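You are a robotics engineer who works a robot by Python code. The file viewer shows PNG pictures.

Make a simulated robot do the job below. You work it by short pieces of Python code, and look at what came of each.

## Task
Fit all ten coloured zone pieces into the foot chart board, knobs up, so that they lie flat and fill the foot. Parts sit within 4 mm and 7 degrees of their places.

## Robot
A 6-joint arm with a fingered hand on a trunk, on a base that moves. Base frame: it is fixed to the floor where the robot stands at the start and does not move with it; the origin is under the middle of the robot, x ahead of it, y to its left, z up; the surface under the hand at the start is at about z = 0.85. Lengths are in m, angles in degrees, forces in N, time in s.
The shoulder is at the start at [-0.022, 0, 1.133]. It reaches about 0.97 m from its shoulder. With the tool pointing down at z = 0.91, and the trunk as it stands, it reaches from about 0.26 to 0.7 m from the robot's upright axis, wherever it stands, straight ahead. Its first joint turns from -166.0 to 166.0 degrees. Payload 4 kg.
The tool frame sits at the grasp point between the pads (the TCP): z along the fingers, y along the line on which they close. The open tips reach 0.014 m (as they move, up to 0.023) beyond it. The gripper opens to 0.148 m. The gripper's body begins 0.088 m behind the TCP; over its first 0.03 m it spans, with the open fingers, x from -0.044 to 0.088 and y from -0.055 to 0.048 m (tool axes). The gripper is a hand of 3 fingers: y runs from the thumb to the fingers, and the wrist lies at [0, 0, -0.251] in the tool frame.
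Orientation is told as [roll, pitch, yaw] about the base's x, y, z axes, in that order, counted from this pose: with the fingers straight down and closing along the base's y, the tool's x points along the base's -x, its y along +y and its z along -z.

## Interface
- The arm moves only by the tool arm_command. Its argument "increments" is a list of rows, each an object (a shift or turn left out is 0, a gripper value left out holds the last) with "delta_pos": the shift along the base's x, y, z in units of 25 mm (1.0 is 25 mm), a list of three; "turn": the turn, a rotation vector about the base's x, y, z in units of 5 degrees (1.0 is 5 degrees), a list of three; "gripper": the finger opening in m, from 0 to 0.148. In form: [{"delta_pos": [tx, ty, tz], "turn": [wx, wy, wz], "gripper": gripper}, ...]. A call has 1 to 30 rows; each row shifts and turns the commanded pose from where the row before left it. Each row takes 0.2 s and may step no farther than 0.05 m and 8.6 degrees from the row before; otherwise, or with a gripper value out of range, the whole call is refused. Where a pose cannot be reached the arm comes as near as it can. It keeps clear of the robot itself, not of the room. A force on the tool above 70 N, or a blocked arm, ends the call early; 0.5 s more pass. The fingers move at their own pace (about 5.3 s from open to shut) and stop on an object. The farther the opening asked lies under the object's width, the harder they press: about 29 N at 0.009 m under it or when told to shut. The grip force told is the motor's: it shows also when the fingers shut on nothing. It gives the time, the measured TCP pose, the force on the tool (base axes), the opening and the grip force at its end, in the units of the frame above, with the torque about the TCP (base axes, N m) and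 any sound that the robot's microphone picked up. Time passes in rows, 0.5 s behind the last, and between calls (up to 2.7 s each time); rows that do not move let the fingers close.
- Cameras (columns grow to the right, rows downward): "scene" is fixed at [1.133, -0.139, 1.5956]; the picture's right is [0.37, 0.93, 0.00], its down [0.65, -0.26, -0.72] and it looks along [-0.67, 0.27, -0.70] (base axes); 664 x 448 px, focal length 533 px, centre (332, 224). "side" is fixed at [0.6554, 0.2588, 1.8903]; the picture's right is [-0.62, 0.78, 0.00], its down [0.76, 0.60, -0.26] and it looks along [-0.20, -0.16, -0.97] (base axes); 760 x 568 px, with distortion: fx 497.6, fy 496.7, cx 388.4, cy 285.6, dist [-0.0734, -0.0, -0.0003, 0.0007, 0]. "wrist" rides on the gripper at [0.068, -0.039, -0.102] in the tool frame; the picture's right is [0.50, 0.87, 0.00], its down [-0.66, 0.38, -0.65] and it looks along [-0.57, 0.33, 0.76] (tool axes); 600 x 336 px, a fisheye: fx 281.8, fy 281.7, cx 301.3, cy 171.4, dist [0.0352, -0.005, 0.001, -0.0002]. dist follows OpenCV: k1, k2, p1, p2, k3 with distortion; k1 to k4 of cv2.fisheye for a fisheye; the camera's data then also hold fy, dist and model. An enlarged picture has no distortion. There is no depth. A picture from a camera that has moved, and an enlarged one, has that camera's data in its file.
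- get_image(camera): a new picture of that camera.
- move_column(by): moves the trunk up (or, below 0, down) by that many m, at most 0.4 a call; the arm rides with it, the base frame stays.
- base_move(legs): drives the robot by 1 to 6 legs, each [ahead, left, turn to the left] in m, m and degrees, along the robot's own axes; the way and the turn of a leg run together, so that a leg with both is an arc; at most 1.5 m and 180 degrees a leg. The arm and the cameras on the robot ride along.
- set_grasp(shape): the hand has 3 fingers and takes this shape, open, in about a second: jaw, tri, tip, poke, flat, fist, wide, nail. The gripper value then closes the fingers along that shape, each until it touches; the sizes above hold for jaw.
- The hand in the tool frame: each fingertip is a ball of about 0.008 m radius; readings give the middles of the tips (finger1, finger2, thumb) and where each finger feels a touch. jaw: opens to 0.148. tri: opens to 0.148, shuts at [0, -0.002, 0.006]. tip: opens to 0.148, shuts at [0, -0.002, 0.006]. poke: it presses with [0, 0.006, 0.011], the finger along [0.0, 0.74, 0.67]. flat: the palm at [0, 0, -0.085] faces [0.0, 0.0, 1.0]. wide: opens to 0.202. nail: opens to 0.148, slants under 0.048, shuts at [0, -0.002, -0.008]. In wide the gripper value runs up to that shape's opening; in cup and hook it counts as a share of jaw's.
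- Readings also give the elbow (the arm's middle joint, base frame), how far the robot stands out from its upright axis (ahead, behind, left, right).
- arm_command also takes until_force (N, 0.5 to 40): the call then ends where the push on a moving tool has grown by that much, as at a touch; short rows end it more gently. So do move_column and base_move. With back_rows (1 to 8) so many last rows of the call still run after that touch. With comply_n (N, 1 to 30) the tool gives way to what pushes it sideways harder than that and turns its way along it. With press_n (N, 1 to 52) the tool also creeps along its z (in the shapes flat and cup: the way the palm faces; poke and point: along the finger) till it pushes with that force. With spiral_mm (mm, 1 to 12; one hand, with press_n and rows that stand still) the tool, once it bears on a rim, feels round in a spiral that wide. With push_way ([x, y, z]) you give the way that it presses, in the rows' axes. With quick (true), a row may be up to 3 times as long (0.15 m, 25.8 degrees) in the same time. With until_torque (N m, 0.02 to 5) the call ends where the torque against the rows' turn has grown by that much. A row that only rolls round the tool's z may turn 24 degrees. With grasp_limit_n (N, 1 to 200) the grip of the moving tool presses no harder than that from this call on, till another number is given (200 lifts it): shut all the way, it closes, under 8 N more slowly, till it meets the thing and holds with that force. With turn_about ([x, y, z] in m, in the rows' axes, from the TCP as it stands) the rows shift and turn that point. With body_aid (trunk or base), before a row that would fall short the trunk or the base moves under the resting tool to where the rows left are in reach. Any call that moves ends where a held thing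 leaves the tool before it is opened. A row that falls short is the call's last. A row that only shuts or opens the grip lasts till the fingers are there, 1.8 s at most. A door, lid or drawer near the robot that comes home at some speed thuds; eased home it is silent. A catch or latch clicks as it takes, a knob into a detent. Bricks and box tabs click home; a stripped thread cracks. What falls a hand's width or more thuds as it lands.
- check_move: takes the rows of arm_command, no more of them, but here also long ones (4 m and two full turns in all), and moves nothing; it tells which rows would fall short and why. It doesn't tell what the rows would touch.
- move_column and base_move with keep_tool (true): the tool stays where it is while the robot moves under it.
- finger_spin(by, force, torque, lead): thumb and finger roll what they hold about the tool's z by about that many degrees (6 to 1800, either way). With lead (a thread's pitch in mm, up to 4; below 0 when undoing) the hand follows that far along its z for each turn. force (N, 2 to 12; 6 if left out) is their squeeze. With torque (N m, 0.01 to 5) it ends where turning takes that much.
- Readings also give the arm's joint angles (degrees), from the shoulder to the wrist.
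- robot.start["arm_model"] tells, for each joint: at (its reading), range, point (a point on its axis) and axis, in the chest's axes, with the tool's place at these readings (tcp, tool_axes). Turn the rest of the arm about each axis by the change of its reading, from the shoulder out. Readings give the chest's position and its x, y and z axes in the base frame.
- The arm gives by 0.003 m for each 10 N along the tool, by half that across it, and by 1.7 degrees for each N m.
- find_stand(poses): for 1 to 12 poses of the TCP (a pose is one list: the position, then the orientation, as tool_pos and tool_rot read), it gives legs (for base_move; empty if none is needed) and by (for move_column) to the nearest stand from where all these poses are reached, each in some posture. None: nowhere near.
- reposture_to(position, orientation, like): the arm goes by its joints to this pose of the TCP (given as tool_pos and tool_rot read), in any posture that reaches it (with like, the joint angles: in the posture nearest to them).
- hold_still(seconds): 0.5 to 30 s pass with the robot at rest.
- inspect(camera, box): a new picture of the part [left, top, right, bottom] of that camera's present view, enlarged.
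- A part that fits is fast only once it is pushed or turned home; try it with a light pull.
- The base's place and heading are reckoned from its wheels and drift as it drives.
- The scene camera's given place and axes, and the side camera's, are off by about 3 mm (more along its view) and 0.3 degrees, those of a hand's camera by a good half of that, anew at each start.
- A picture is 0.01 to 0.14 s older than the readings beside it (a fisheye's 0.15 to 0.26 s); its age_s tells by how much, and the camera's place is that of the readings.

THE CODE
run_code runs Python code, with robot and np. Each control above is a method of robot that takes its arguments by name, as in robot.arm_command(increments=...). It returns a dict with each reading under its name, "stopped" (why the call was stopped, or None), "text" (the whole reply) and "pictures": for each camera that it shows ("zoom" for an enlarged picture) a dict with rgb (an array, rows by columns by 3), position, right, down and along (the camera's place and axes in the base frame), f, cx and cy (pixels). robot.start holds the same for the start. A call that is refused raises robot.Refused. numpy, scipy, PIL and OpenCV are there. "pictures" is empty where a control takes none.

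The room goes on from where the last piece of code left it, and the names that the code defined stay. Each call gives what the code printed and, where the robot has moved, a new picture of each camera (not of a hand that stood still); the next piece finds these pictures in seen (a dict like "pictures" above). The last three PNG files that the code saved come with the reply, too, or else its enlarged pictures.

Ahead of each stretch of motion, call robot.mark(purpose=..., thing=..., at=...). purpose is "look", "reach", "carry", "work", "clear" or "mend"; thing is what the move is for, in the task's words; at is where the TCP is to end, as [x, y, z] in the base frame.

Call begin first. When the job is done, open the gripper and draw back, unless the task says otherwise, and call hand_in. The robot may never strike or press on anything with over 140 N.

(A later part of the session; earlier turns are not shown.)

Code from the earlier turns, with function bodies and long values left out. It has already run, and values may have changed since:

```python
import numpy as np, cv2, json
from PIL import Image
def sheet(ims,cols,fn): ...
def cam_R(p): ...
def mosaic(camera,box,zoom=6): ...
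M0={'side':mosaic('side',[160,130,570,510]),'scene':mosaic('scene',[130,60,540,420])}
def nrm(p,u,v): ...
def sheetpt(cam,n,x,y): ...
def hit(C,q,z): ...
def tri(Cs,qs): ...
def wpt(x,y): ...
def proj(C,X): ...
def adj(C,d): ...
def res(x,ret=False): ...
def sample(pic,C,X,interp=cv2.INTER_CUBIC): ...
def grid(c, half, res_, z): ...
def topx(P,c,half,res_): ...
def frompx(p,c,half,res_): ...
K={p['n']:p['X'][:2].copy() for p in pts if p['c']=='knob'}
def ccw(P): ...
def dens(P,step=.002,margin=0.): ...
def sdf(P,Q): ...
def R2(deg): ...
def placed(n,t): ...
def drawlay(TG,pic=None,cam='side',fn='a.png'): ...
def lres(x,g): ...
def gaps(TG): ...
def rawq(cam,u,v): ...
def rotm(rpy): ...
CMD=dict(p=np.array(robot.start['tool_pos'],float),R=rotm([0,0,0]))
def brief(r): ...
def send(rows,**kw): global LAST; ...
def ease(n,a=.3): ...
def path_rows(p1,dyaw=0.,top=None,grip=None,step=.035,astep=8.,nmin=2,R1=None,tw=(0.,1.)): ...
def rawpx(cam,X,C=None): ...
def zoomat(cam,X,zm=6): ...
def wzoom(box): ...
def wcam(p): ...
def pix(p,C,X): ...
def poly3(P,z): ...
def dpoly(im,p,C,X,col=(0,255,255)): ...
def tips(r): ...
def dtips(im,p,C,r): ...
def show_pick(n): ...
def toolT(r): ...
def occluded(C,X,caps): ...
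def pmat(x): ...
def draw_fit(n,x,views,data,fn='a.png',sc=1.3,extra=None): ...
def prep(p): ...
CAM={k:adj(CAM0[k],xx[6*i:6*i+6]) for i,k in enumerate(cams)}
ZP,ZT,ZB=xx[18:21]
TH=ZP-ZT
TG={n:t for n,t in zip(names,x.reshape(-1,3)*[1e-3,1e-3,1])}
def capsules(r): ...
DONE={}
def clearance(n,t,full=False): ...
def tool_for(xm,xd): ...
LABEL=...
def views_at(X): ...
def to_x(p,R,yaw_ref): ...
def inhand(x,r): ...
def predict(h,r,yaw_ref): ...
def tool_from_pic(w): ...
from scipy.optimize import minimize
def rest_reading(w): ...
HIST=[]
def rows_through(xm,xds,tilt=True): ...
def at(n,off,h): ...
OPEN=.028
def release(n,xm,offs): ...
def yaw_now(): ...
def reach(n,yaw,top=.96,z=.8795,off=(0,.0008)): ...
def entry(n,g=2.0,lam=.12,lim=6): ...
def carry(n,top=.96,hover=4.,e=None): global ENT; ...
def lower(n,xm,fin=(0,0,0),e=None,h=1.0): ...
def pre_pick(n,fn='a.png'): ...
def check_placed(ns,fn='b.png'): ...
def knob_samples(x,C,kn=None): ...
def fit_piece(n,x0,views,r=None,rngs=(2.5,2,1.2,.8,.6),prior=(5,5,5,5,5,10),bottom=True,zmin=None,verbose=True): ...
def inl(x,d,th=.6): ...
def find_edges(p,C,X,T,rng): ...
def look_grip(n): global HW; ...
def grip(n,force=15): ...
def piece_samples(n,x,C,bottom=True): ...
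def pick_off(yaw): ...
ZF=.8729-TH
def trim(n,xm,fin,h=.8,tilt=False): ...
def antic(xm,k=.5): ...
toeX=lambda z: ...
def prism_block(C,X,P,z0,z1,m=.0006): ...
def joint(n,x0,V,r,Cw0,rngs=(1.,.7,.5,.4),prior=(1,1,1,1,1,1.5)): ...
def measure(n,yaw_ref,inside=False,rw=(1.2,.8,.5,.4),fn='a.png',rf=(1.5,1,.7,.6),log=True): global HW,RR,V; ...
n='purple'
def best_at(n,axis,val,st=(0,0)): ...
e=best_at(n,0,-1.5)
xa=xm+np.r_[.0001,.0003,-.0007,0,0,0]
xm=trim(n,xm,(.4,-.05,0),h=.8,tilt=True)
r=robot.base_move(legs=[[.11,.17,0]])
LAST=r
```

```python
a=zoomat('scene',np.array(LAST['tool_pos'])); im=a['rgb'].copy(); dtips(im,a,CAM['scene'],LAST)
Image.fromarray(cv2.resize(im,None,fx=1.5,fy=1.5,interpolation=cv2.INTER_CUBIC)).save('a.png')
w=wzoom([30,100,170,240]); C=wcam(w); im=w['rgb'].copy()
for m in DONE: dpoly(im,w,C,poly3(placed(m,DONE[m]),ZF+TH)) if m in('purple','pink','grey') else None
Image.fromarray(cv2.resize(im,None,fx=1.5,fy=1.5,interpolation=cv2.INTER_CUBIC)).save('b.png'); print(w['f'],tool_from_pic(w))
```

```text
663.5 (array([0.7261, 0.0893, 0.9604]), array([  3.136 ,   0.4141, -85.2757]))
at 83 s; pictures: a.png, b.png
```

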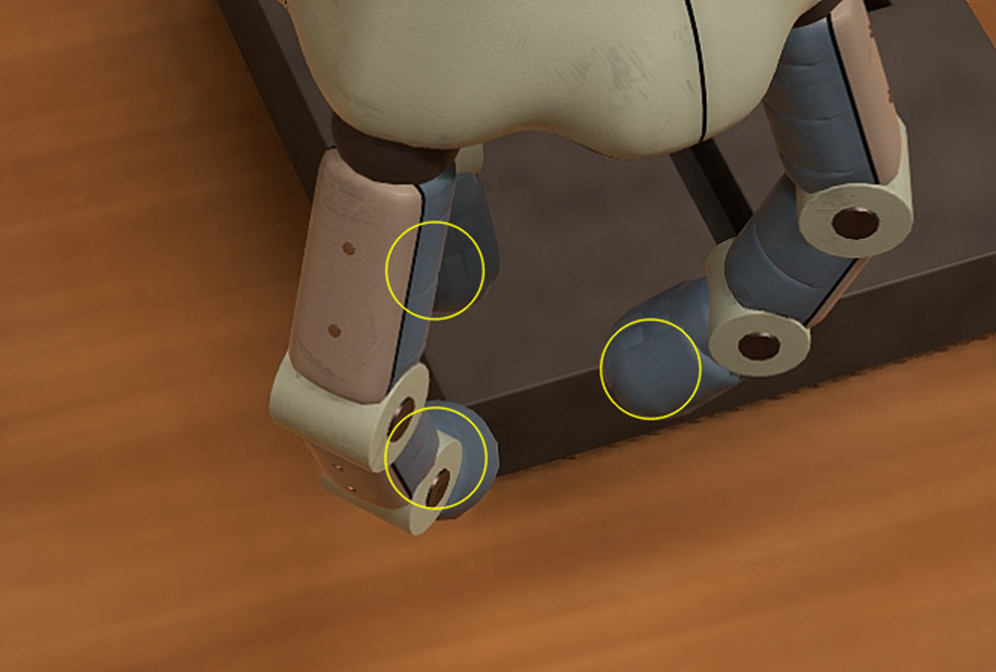

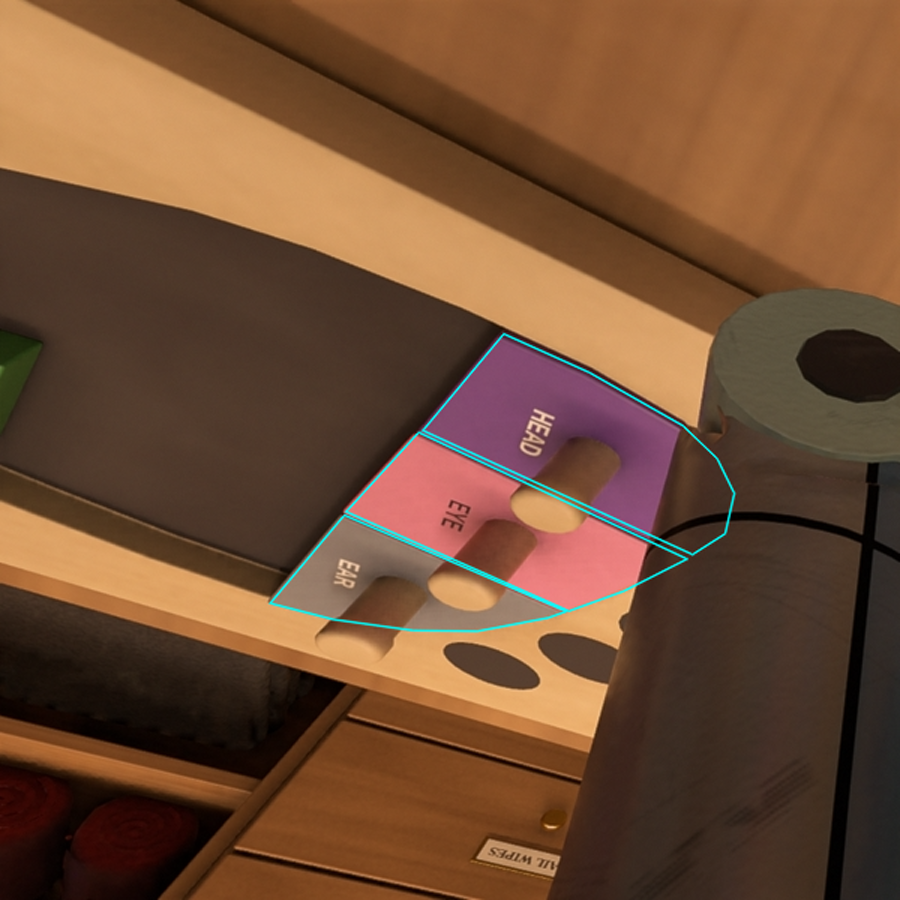

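```python
reach('teal',-133,top=.955,z=.879,off=(0,-.001))
H0=pre_pick('teal')
if np.linalg.norm(H0[0][:2])<.0025 and H0[0][2]<.0215: xg=grip('teal')
```

```text
{'t': 86.7, 'stopped': None, 'tool_pos': [0.7444, 0.3265, 0.8778], 'tool_rot': [0.1, -0.4, -133.1], 'wrist_force': [-0.2, 0.1, 0.2], 'moment': [-0.01, 0.04, 0.0], 'gripper_width': 0.0287, 'grasp_force': 0.0} cmd [0.7438 0.3248 0.879 ] [   0.    0. -133.]
inl 106.4 [0.7452 0.3259 0.8593 0.1023 0.041  0.4401] knob foot in tool frame [ 0.97 -0.47 17.98]
{'t': 88.5, 'stopped': None, 'tool_pos': [0.7445, 0.3265, 0.8781], 'tool_rot': [0.1, -0.3, -133.1], 'wrist_force': [-0.3, 1.5, 0.5], 'moment': [0.02, -0.02, -0.02], 'gripper_width': 0.0088, 'grasp_force': 14.7} cmd [0.7438 0.3248 0.879 ] [   0.    0. -133.]
[[0.0098, 0.0065, 0.0047], [-0.0102, 0.0052, 0.0052], [0.0003, -0.0089, 0.0047]]
teal pose [745.95 324.77 860.54] tilt [ 0.22 -0.65] yaw -5.89 med 0.02 n [('wrist', 110)] sd [0.1  0.15 0.2  0.25 0.42 0.27]
inliers 87.80000000000001 in hand [ 0.58  0.82 16.98]
at 89 s; pictures: scene, wrist, side, a.png, b.png
```

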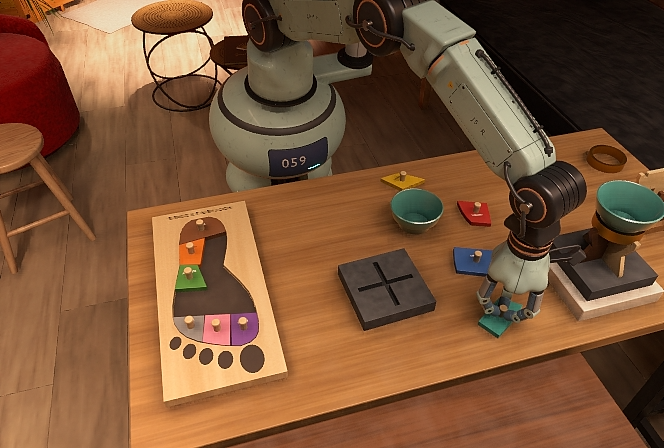

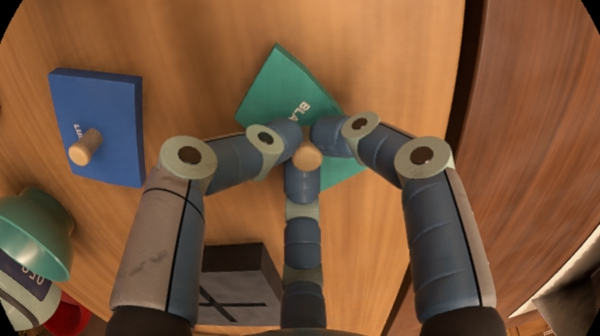

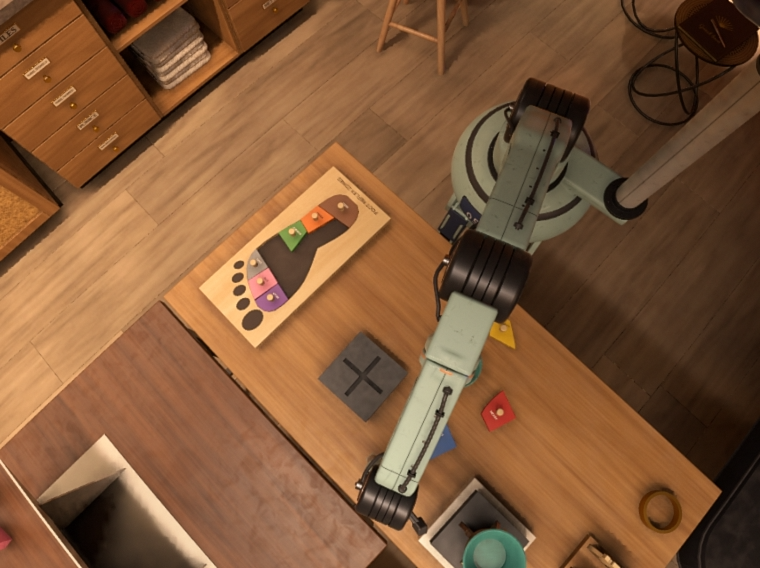

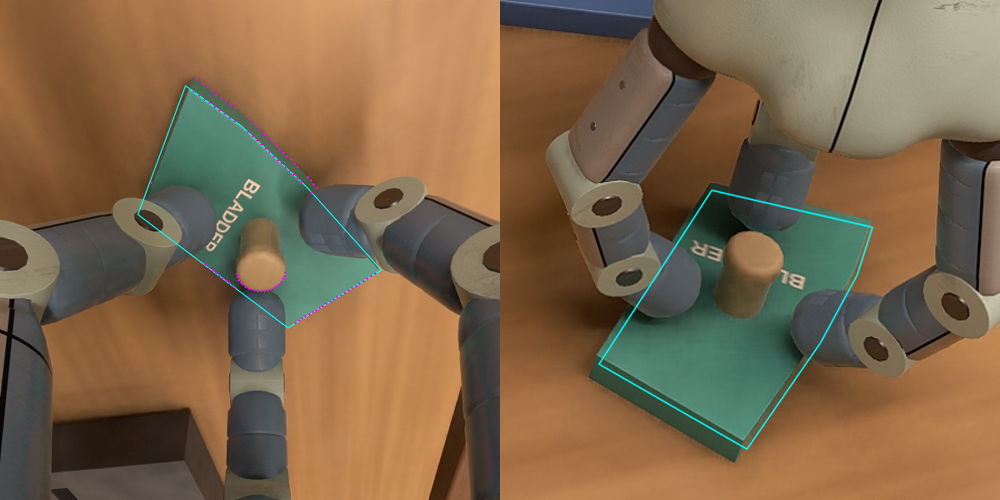

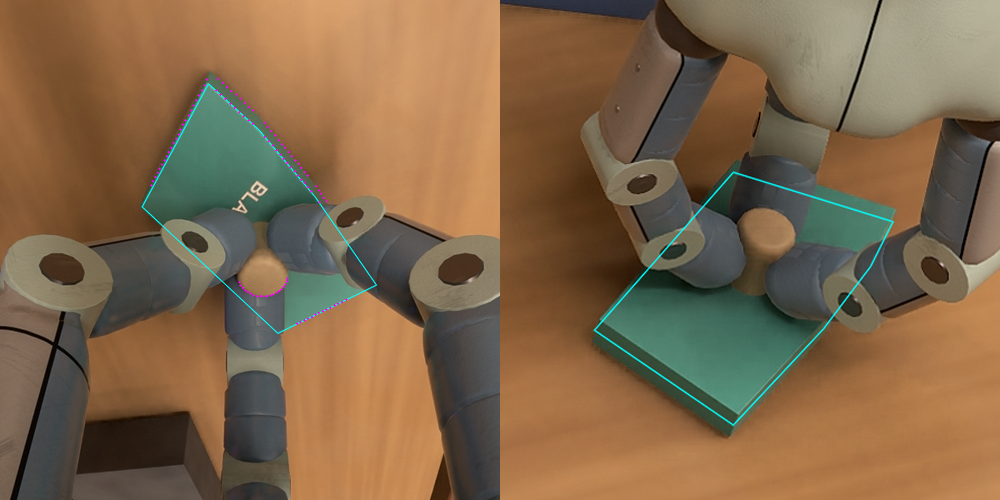

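```python
check_placed(['brown','green','orange'],fn='a.png')
n='teal'; BIAS=np.array([-.0005,-.0002,0]); HIST.clear()
e=best_at(n,0,1.0)
xd=carry(n,top=.95,e=e); xm=measure(n,xd[5],rf=(2.5,1.5,1,.7,.6))
```

```text
brown pose [367.13 -97.71 873.22] tilt [-0.34  0.25] yaw -72.09 med 0.046 n [('scene', 157), ('side', 144)] sd [0.08 0.05 0.1  0.15 0.13 0.15]
   off [-0.65  0.22  0.01] {'wall': 0.19, 'orange': 1.57} top over board 2.17
green pose [ 478.5  -142.27  872.91] tilt [-0.48  0.39] yaw 77.41 med 0.066 n [('scene', 142), ('side', 108)] sd [0.08 0.05 0.12 0.21 0.16 0.14]
   off [-0.37 -0.44 -0.05] {'wall': 0.27, 'orange': 0.62} top over board 1.86
orange pose [ 420.33 -126.92  873.08] tilt [-0.51  0.41] yaw -109.57 med 0.042 n [('scene', 138), ('side', 122)] sd [0.07 0.05 0.14 0.19 0.19 0.14]
   off [-0.02 -0.53 -0.19] {'wall': 0.3, 'brown': 1.53, 'green': 0.68} top over board 2.03
[ 1.     -0.6424 -0.1468] {'wall': 1.07, 'brown': 2.62, 'green': 5.73, 'orange': 1.07}
entry [ 1.     -0.6424 -0.1468] {'wall': 1.07, 'brown': 2.62, 'green': 5.73, 'orange': 1.07}
{'t': 93.4, 'stopped': None, 'tool_pos': [0.43, -0.0856, 0.9019], 'tool_rot': [0.1, -0.8, -87.2], 'wrist_force': [0.1, 0.3, 0.2], 'moment': [0.0, 0.0, 0.02], 'gripper_width': 0.0089, 'grasp_force': 14.9} cmd [ 0.4289 -0.0862  0.9038] [ -0.1   -0.91 -87.12]
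joint [431.11 -83.77 887.55] tilt [-0.65  0.3 ] yaw 40.83 med 0.028 [('scene', 146), ('side', 102), ('wrist', 109)] [52] sd [0.09 0.05 0.13 0.26 0.18 0.11]
moved in hand [ 0.04  0.11  0.12 -0.22 -0.24  0.9 ] joint-fixed [ 0.05 -0.02  0.04 -0.21  0.11  0.04] seen-cmd [ 1.36  1.95  0.63 -0.43  0.54 -0.1 ]
off target [2.9  1.63 0.65] {'wall': -2.2, 'brown': 4.39, 'orange': 3.41} over floor 14.65
at 93 s; pictures: scene, wrist, side, a.png
```

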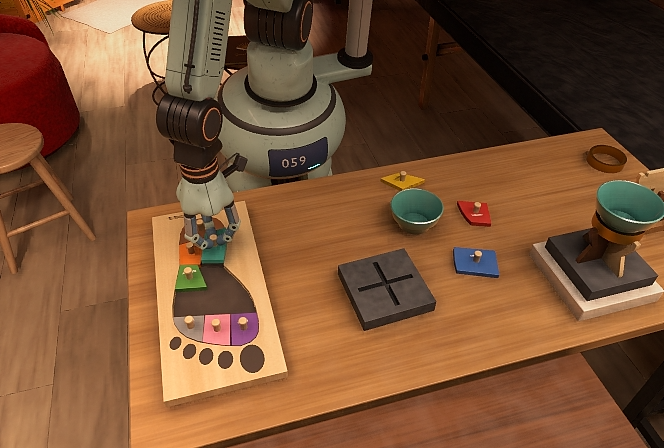

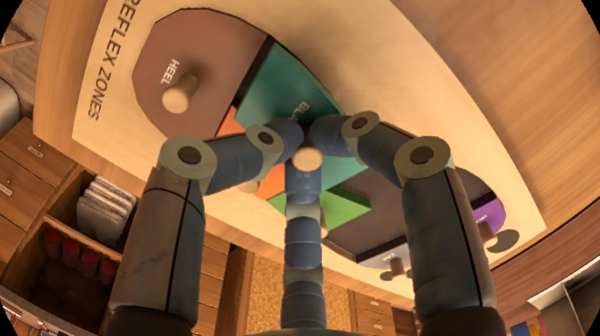

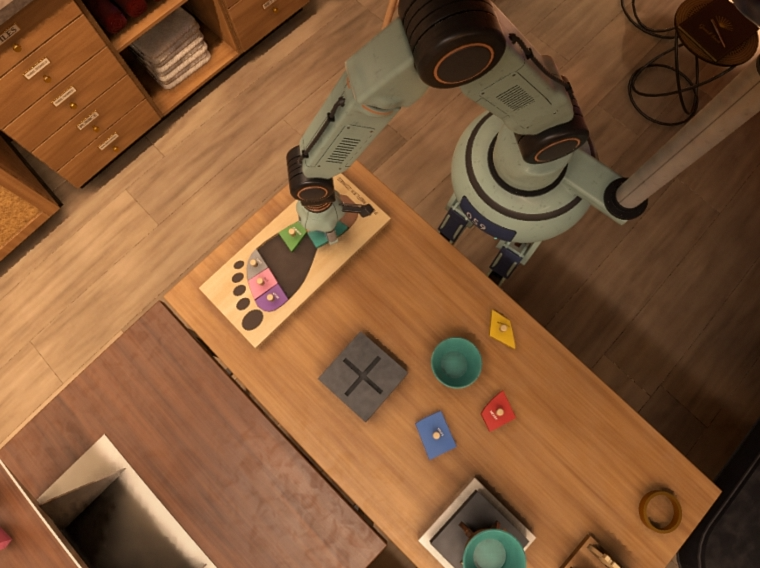

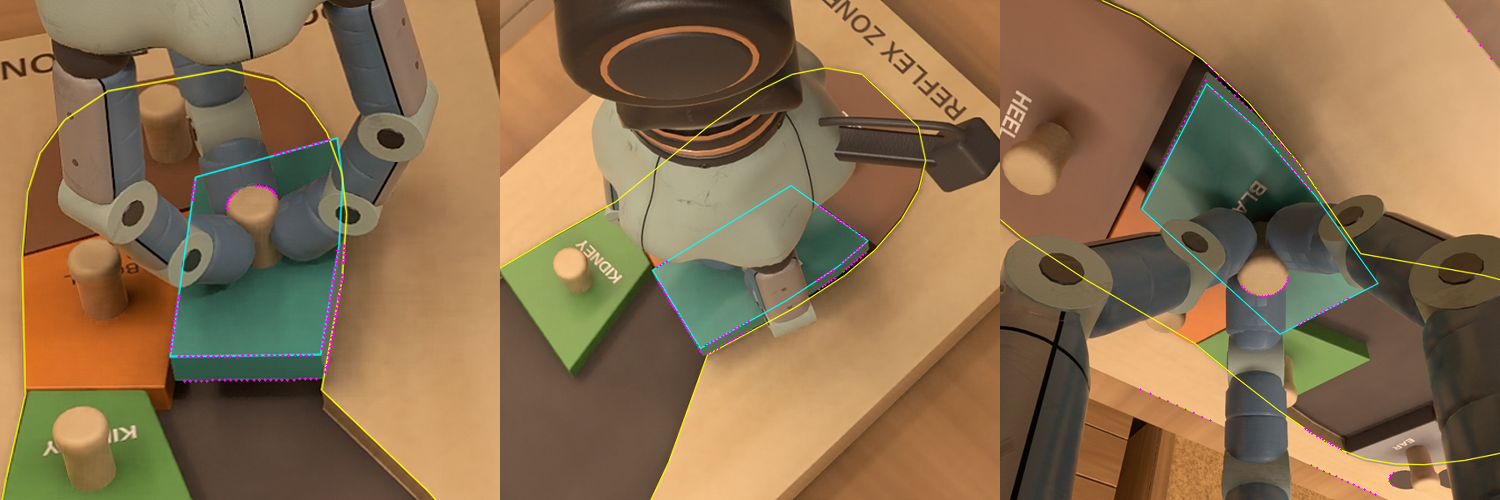

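```python
BIAS=np.array([.0012,.0016,.0004])
xm=trim(n,xm,(.8,-.55,-.15),h=11,tilt=True)
if min(clearance(n,xm[[0,1,5]]).values())>.2:
    lower(n,xm,fin=(-.4,-.05,0),e=(.6,-.5,-.15),h=.8); xm=measure(n,xm[5],inside=True)
```

```text
{'t': 94.1, 'stopped': None, 'tool_pos': [0.4275, -0.0874, 0.8992], 'tool_rot': [0.2, -0.3, -87.7], 'wrist_force': [0.0, -0.5, 0.0], 'moment': [-0.01, 0.02, -0.02], 'gripper_width': 0.0089, 'grasp_force': 15.1} cmd [ 0.4267 -0.0885  0.9001] [  0.23  -0.28 -87.92]
joint [428.9  -85.39 883.77] tilt [-0.01  0.09] yaw 40.34 med 0.032 [('scene', 146), ('side', 103), ('wrist', 111)] [64] sd [0.08 0.05 0.12 0.26 0.18 0.11]
moved in hand [ 0.01  0.07  0.03  0.12 -0.07  0.12] joint-fixed [ 0.01 -0.   -0.01 -0.21  0.11  0.02] seen-cmd [ 1.28  2.42  0.5  -0.55  0.7   0.08]
off target [0.69 0.01 0.16] {'wall': 0.38, 'brown': 2.38, 'green': 6.54, 'orange': 1.42} over floor 10.87
{'t': 95.4, 'stopped': None, 'tool_pos': [0.4268, -0.0876, 0.8894], 'tool_rot': [0.2, -0.4, -88.2], 'wrist_force': [-0.4, -0.4, -0.2], 'moment': [-0.03, 0.0, 0.03], 'gripper_width': 0.0088, 'grasp_force': 15.1} cmd [ 0.4256 -0.0886  0.89  ] [  0.32  -0.27 -88.08]
joint [427.58 -84.92 873.78] tilt [-0.27  0.43] yaw 40.23 med 0.044 [('scene', 124), ('side', 74), ('wrist', 60)] [34] sd [0.09 0.08 0.13 0.33 0.19 0.16]
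moved in hand [-0.29  0.4   0.6   0.15  0.15  0.72] joint-fixed [-0.03 -0.08 -0.01 -0.67  0.32 -0.04] seen-cmd [ 1.35  2.54 -0.01 -0.96  0.99 -0.59]
off target [-0.63  0.47  0.05] {'wall': 0.5, 'brown': 1.05, 'green': 7.07, 'orange': 1.5} over floor 0.88
at 95 s; pictures: scene, wrist, side, a.png
```

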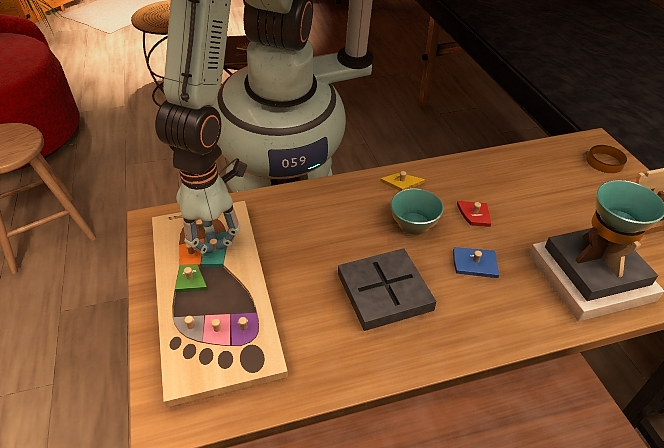

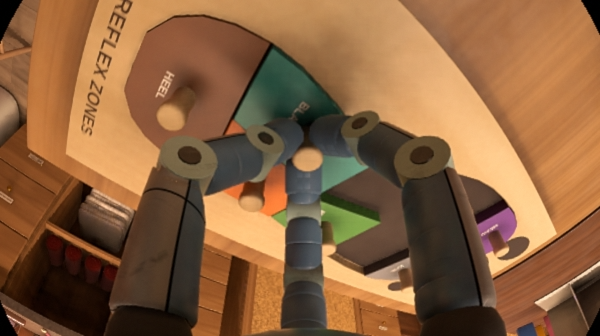

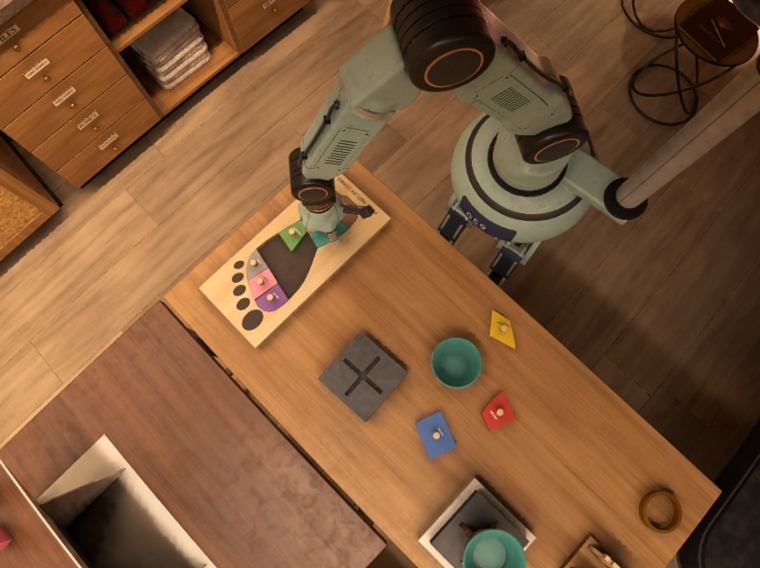

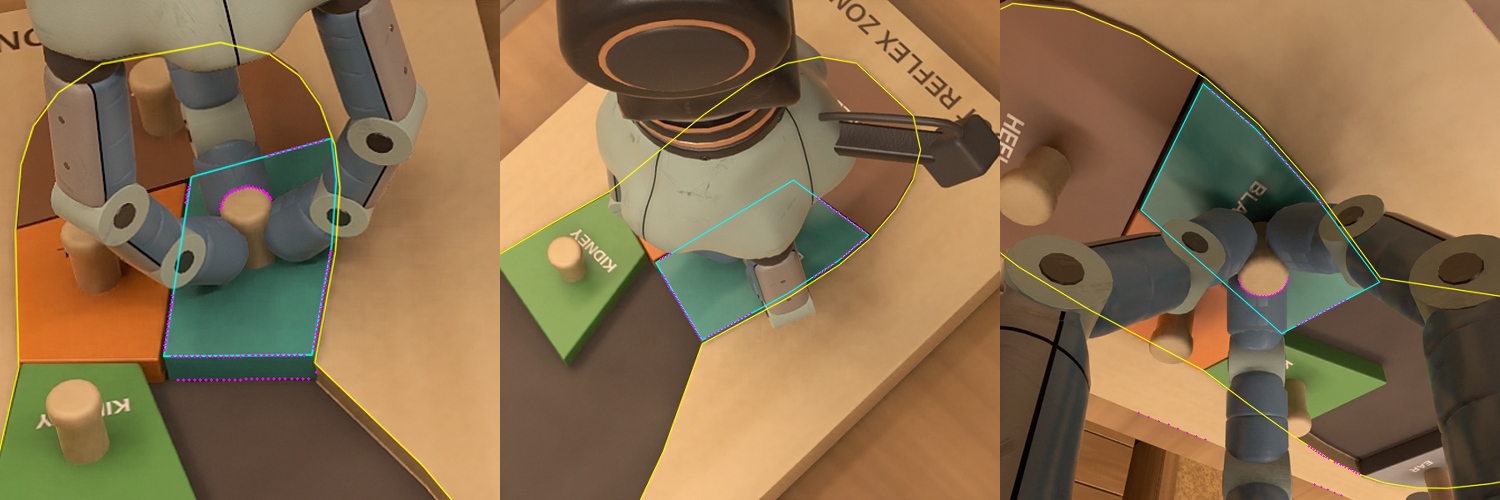

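```python
release('teal',xm,[])
reach('yellow',-70,top=.955,z=.8787,off=(-.0012,-.002))
check_placed(['orange','teal']); H0=pre_pick('yellow')
if np.linalg.norm(H0[0][:2])<.0025 and H0[0][2]<.0215: xg=grip('yellow')
```

```text
{'t': 97.1, 'stopped': None, 'tool_pos': [0.4267, -0.0863, 0.9179], 'tool_rot': [0.3, -0.4, -88.2], 'wrist_force': [-0.5, 0.4, 0.0], 'moment': [0.0, 0.04, -0.03], 'gripper_width': 0.0281, 'grasp_force': 0.1} cmd [ 0.4256 -0.0886  0.9175] [  0.32  -0.27 -88.08]
{'t': 101.6, 'stopped': None, 'tool_pos': [0.3659, 0.3366, 0.8762], 'tool_rot': [0.1, 0.2, -70.0], 'wrist_force': [-0.8, 0.3, 0.5], 'moment': [0.0, -0.01, 0.01], 'gripper_width': 0.028, 'grasp_force': 0.2} cmd [0.3641 0.3351 0.8787] [  0.   0. -70.]
orange pose [ 420.32 -126.93  873.08] tilt [-0.5   0.41] yaw -109.56 med 0.042 n [('scene', 138), ('side', 122)] sd [0.07 0.05 0.14 0.19 0.19 0.15]
   off [-0.02 -0.54 -0.18] {'wall': 0.28, 'brown': 1.53, 'green': 0.68} top over board 2.03
teal pose [427.59 -85.2  873.14] tilt [-0.41  0.4 ] yaw 40.16 med 0.048 n [('scene', 135), ('side', 134)] sd [0.08 0.04 0.12 0.21 0.14 0.11]
   off [-0.76  0.12  0.04] {'wall': 0.88, 'brown': 0.91, 'green': 6.73, 'orange': 1.14} top over board 2.09
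inl 100.40000000000002 [ 0.3651  0.336   0.8596  0.0982 -0.0446 -0.2484] knob foot in tool frame [ 0.36 -0.6  17.58]
{'t': 103.5, 'stopped': None, 'tool_pos': [0.3659, 0.3365, 0.8762], 'tool_rot': [0.1, 0.2, -70.0], 'wrist_force': [-1.5, 0.6, 0.6], 'moment': [-0.03, -0.01, 0.03], 'gripper_width': 0.0066, 'grasp_force': 11.9} cmd [0.3641 0.3351 0.8787] [  0.   0. -70.]
[[0.0102, 0.0054, 0.0065], [-0.0095, 0.0046, 0.0062], [-0.0002, -0.0099, 0.0048]]
yellow pose [365.43 336.5  861.55] tilt [0.28 0.43] yaw -5.86 med 0.024 n [('wrist', 120)] sd [0.14 0.15 0.26 0.45 0.35 0.26]
inliers 101.20000000000002 in hand [ 0.82 -0.19 15.63]
at 103 s; pictures: scene, wrist, side, a.png, b.png
```

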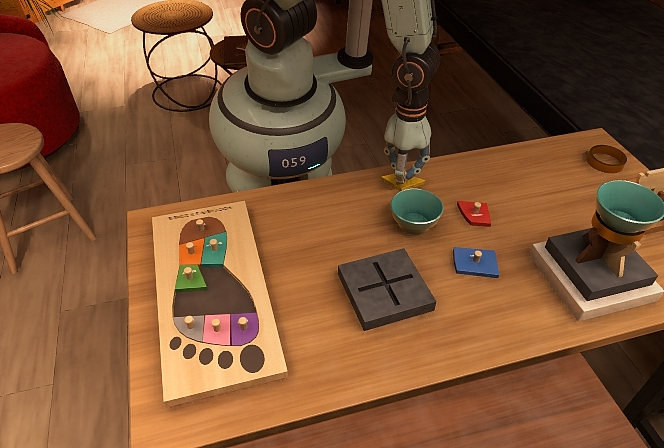

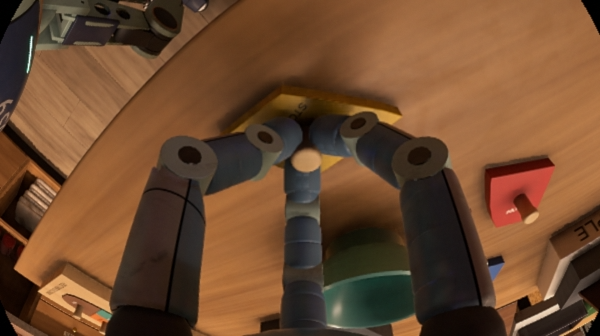

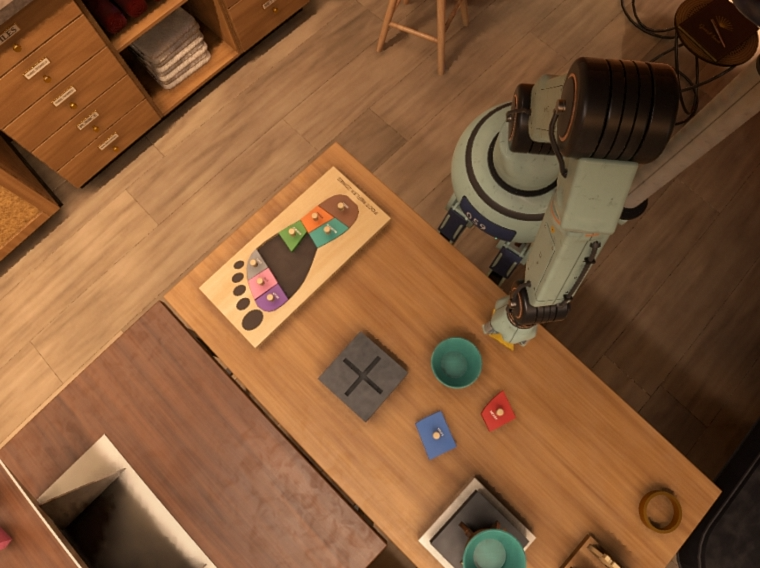

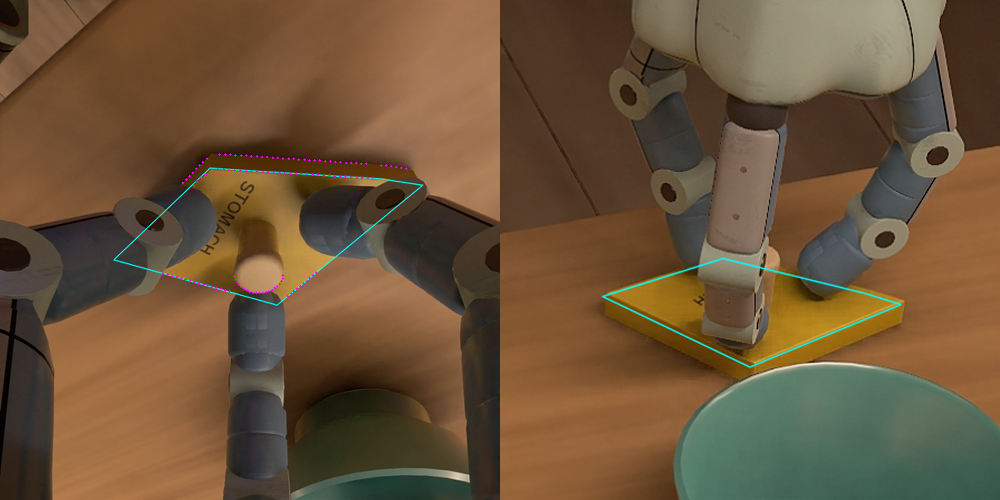

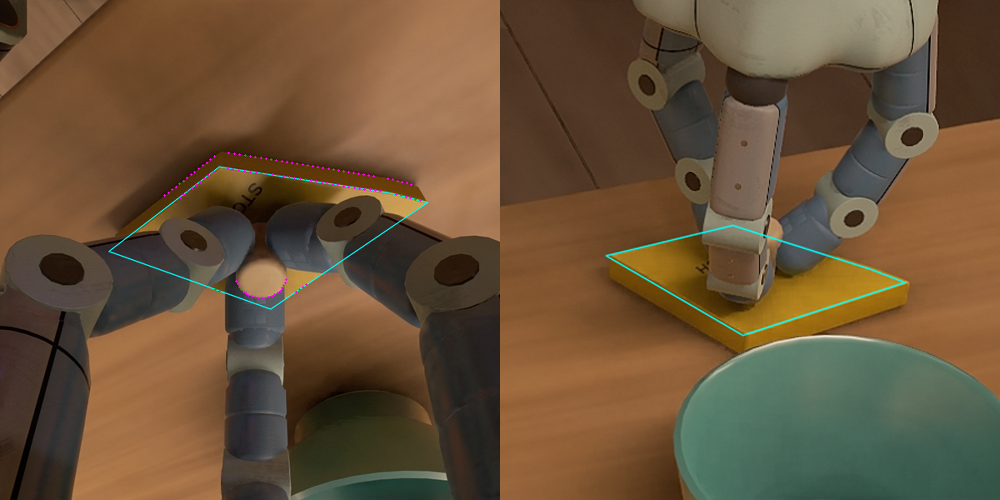

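```python
n='yellow'; BIAS=np.array([.0010,.0022,.0002])
xd=carry(n,top=.97,e=entry(n,g=1.8,lam=.05)); xm=measure(n,xd[5])
```

```text
entry [ 4.4872  0.8304 -0.6032] {'wall': 1.8, 'green': 1.8, 'orange': 4.38, 'teal': 5.11}
{'t': 108.0, 'stopped': None, 'tool_pos': [0.4983, -0.0963, 0.9003], 'tool_rot': [0.4, -0.3, -89.4], 'wrist_force': [0.4, 0.0, -0.4], 'moment': [0.0, -0.05, 0.01], 'gripper_width': 0.0078, 'grasp_force': 14.6} cmd [ 0.4964 -0.0964  0.9022] [  0.39  -0.35 -89.93]
joint [499.57 -93.07 886.87] tilt [0.47 0.79] yaw -23.87 med 0.056 [('scene', 130), ('side', 71), ('wrist', 119)] [61] sd [0.09 0.08 0.12 0.3  0.22 0.14]
moved in hand [-0.02  0.47  0.41  0.43  0.29  1.43] joint-fixed [0.15 0.01 0.13 0.01 0.33 0.12] seen-cmd [ 3.32  2.1  -0.13  0.04  0.51  0.46]
off target [6.78 1.2  1.29] {'wall': 0.76, 'green': 1.25, 'orange': 7.69, 'teal': 7.82} over floor 13.97
at 108 s; pictures: scene, wrist, side, a.png
```

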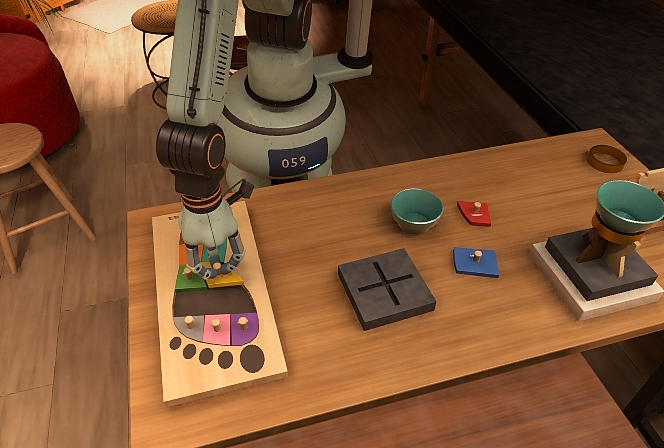

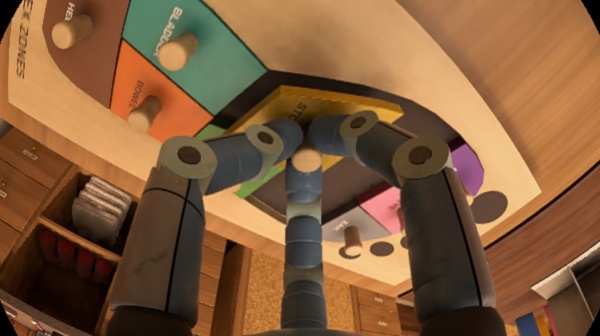

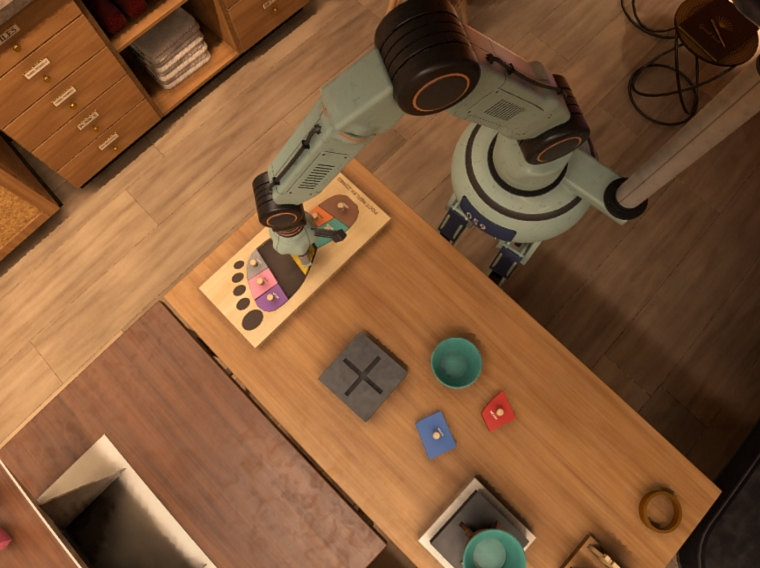

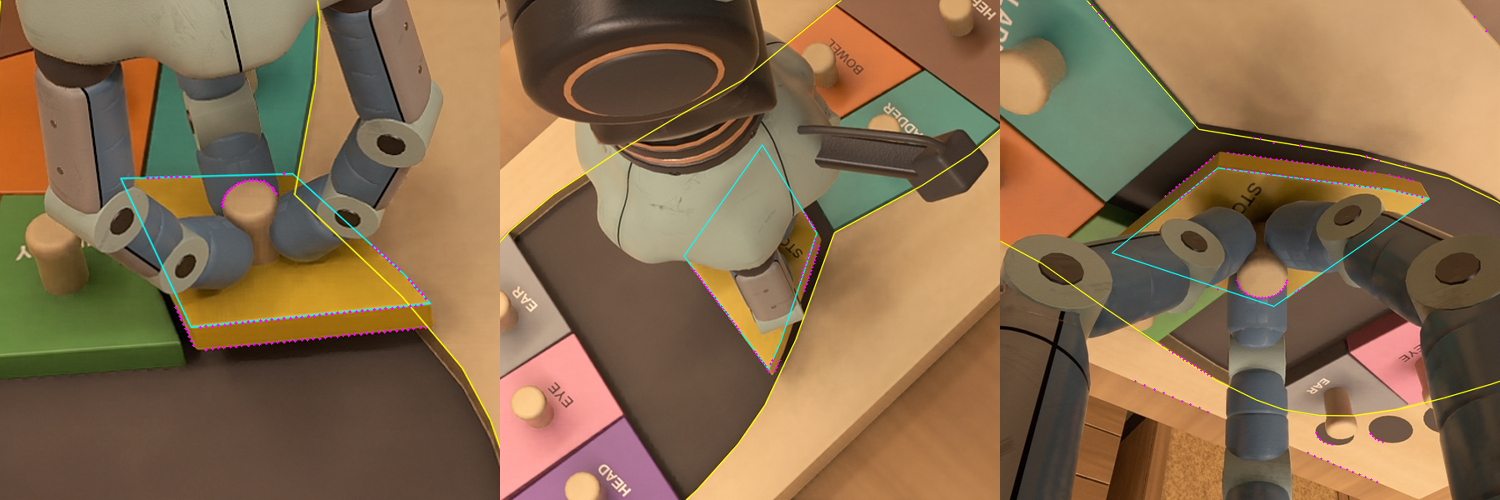

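```python
BIAS=np.array([.0025,.0022,0])
e=best_at(n,0,5.5,st=(1,-.5)); f_=best_at(n,0,-.3)
lower(n,xm+np.r_[-.0003,0,0,0,0,0],fin=(-.3,f_[1],0),e=e,h=.8); xm=measure(n,xm[5],inside=True)
```

```text
[ 5.5     1.056  -0.7138] {'wall': 1.93, 'green': 1.93, 'orange': 5.17, 'teal': 5.89}
[-0.3    -0.3367  0.3643] {'wall': 0.98, 'green': 0.98, 'orange': 0.98, 'teal': 1.67}
{'t': 109.4, 'stopped': None, 'tool_pos': [0.4916, -0.096, 0.8868], 'tool_rot': [1.3, -0.7, -91.2], 'wrist_force': [-0.4, 0.2, 0.4], 'moment': [0.03, 0.03, -0.03], 'gripper_width': 0.0078, 'grasp_force': 15.2} cmd [ 0.4893 -0.0977  0.889 ] [  1.19  -0.82 -91.23]
joint [492.81 -94.8  873.77] tilt [0.9  0.52] yaw -25.64 med 0.062 [('scene', 120), ('side', 53), ('wrist', 70)] [77] sd [0.09 0.11 0.12 0.36 0.23 0.21]
moved in hand [-0.08  0.09  0.21  0.01 -0.01 -0.35] joint-fixed [ 0.27 -0.47  0.68  0.99  0.61  0.2 ] seen-cmd [ 3.46  1.75 -0.25  0.94  1.04  0.33]
off target [ 0.02 -0.53 -0.48] {'wall': 1.48, 'green': 0.81, 'orange': 0.78, 'teal': 1.54} over floor 0.87
at 109 s; pictures: scene, wrist, side, a.png
```

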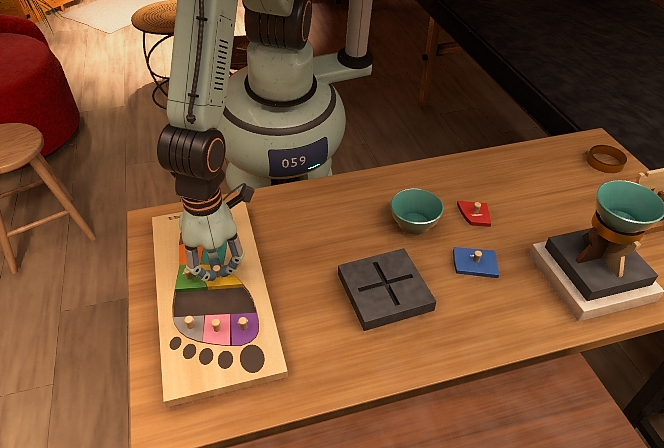

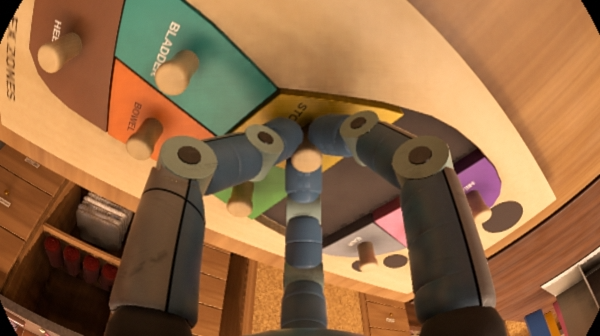

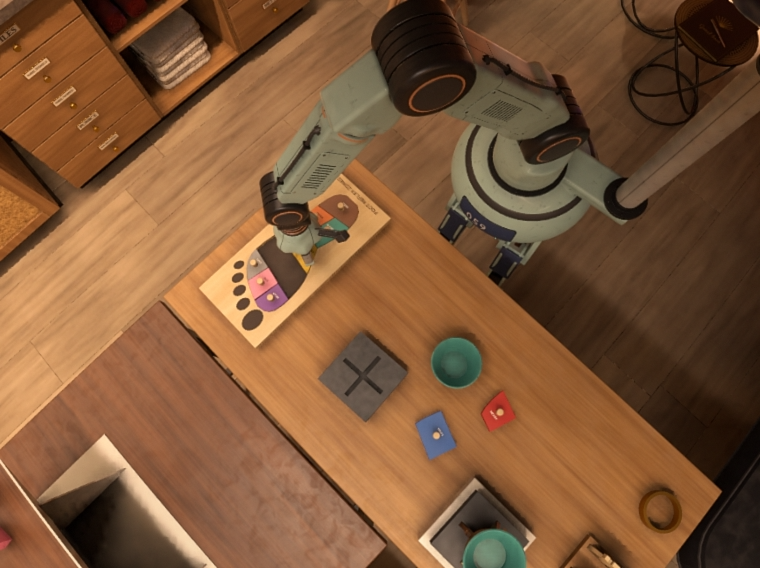

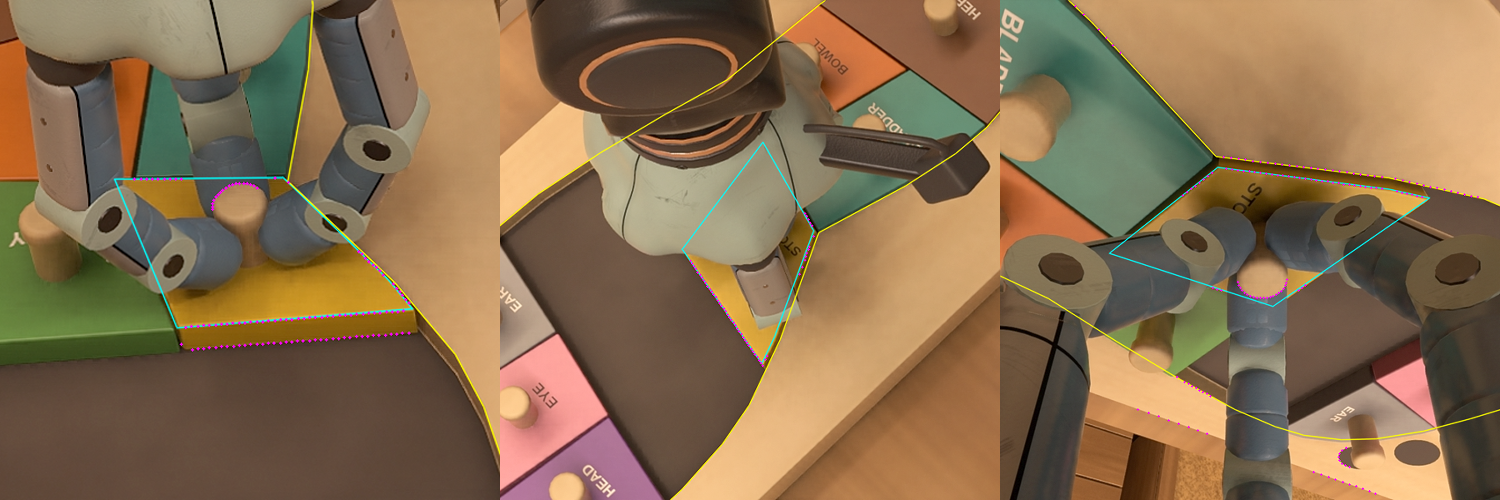

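```python
xm=trim(n,xm,(-.6,-.2,.25),h=.6)
```

```text
{'t': 110.1, 'stopped': None, 'tool_pos': [0.4904, -0.0969, 0.888], 'tool_rot': [1.3, -0.6, -90.3], 'wrist_force': [0.1, 0.6, 0.3], 'moment': [-0.03, -0.01, 0.02], 'gripper_width': 0.0078, 'grasp_force': 15.1} cmd [ 0.4887 -0.0974  0.8888] [  1.2   -0.81 -90.5 ]
joint [491.43 -94.44 873.41] tilt [0.54 0.43] yaw -24.99 med 0.048 [('scene', 126), ('side', 58), ('wrist', 69)] [49] sd [0.09 0.1  0.11 0.27 0.22 0.16]
moved in hand [ 0.14 -0.14 -0.21  0.07  0.01  0.24] joint-fixed [ 0.44  0.21  0.3   0.23  0.32 -0.17] seen-cmd [ 2.54  1.95 -0.14  0.5   0.95  0.02]
off target [-1.36 -0.18  0.17] {'wall': 0.65, 'green': 1.37, 'orange': -0.2, 'teal': 0.51} over floor 0.51
at 110 s; pictures: scene, wrist, side, a.png
```

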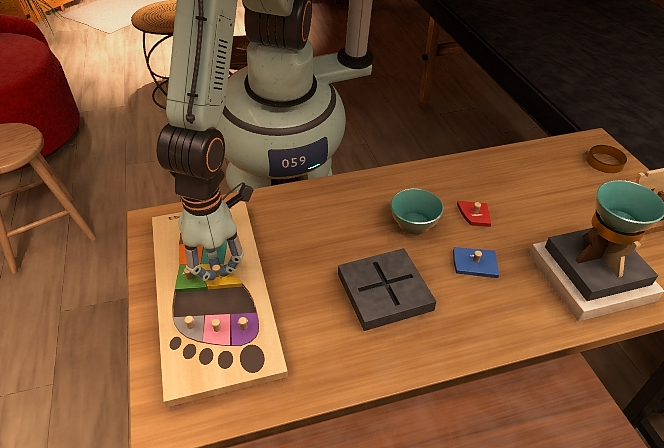

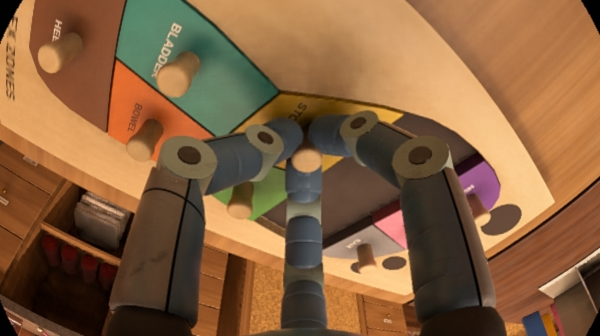

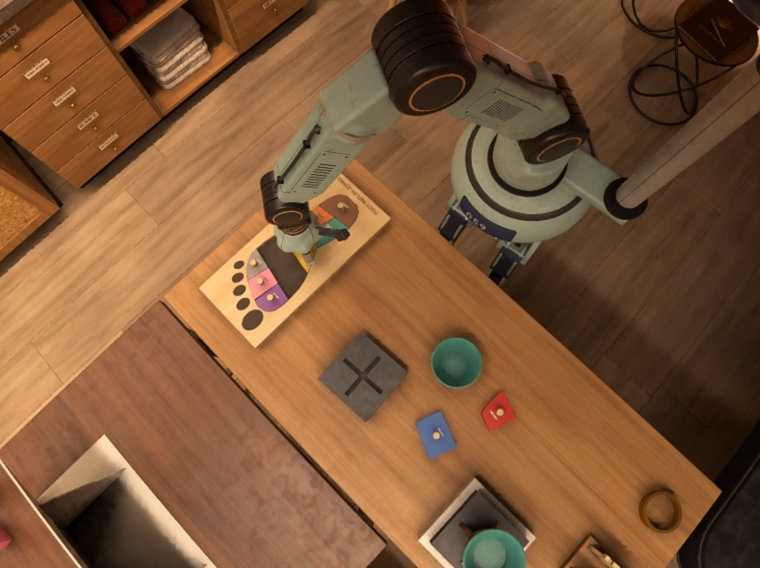

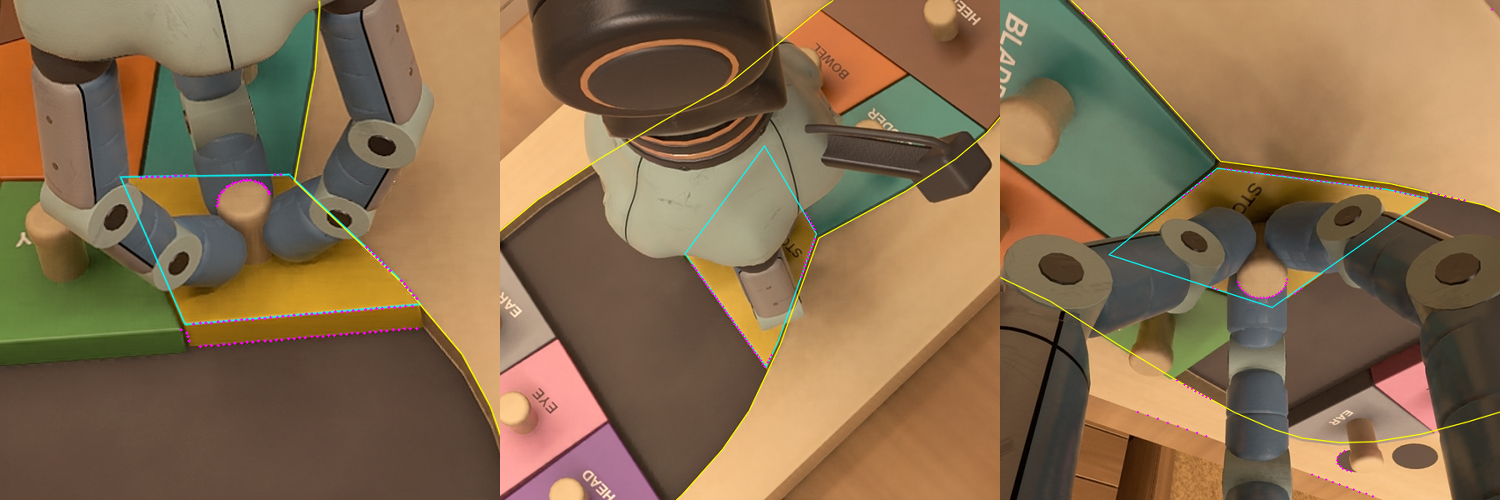

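```python
release('yellow',xm,[])
reach('blue',-120,top=.96,z=.8792,off=(-.0008,-.0017))
check_placed(['green','yellow','pink','grey']); H0=pre_pick('blue')
if np.linalg.norm(H0[0][:2])<.0025 and H0[0][2]<.0215: xg=grip('blue')
```

```text
{'t': 112.0, 'stopped': None, 'tool_pos': [0.4908, -0.0973, 0.9148], 'tool_rot': [1.3, -0.6, -90.3], 'wrist_force': [0.0, 0.9, 0.5], 'moment': [-0.01, -0.01, -0.06], 'gripper_width': 0.0294, 'grasp_force': 0.2} cmd [ 0.4887 -0.0974  0.9163] [  1.2   -0.81 -90.5 ]
{'t': 116.7, 'stopped': None, 'tool_pos': [0.6224, 0.3574, 0.8771], 'tool_rot': [-0.2, -0.2, -119.8], 'wrist_force': [0.2, 0.4, 0.3], 'moment': [-0.03, 0.0, 0.02], 'gripper_width': 0.0294, 'grasp_force': 0.0} cmd [0.6221 0.3547 0.8792] [   0.    0. -120.]
green pose [ 478.49 -142.28  872.91] tilt [-0.45  0.42] yaw 77.4 med 0.064 n [('scene', 142), ('side', 108)] sd [0.09 0.05 0.12 0.21 0.16 0.14]
   off [-0.39 -0.44 -0.03] {'wall': 0.27, 'orange': 0.65, 'teal': 6.72} top over board 1.86
yellow pose [492.02 -94.32 873.28] tilt [0.23 0.37] yaw -24.85 med 0.051 n [('scene', 116), ('side', 118)] sd [0.07 0.05 0.09 0.19 0.17 0.1 ]
   off [-0.92 -0.19  0.32] {'wall': 0.7, 'green': 1.22, 'orange': 0.32, 'teal': 1.01} top over board 2.23
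pink pose [ 603.46 -122.33  872.84] tilt [0.24 0.29] yaw 93.79 med 0.042 n [('scene', 103), ('side', 116)] sd [0.07 0.04 0.11 0.23 0.18 0.13]
   off [-0.44 -0.83 -1.31] {'wall': 0.38, 'grey': 0.69, 'purple': 1.34} top over board 1.79
grey pose [ 583.   -160.26  873.26] tilt [-0.21  0.06] yaw -35.42 med 0.073 n [('scene', 95), ('side', 90)] sd [0.09 0.07 0.13 0.23 0.21 0.15]
   off [-0.78 -0.69 -0.12] {'wall': 0.47, 'pink': 0.69} top over board 2.21
inl 136.2 [ 0.6257  0.3561  0.8594  0.1663 -0.1283 -0.1627] knob foot in tool frame [-0.54 -0.25 18.25]
{'t': 118.5, 'stopped': None, 'tool_pos': [0.6224, 0.3575, 0.8771], 'tool_rot': [-0.2, -0.2, -119.8], 'wrist_force': [0.7, 0.6, 1.0], 'moment': [-0.02, 0.0, -0.02], 'gripper_width': 0.0103, 'grasp_force': 14.9} cmd [0.6221 0.3547 0.8792] [   0.    0. -120.]
[[0.0094, 0.0049, 0.0053], [-0.0082, 0.0046, 0.0056], [0.0003, -0.0125, 0.0048]]
blue pose [625.13 358.04 860.99] tilt [-0.24  0.85] yaw 1.25 med 0.046 n [('wrist', 152)] sd [0.08 0.11 0.19 0.22 0.26 0.16]
inliers 116.60000000000001 in hand [ 0.84 -1.69 16.63]
at 119 s; pictures: scene, wrist, side, a.png, b.png
```

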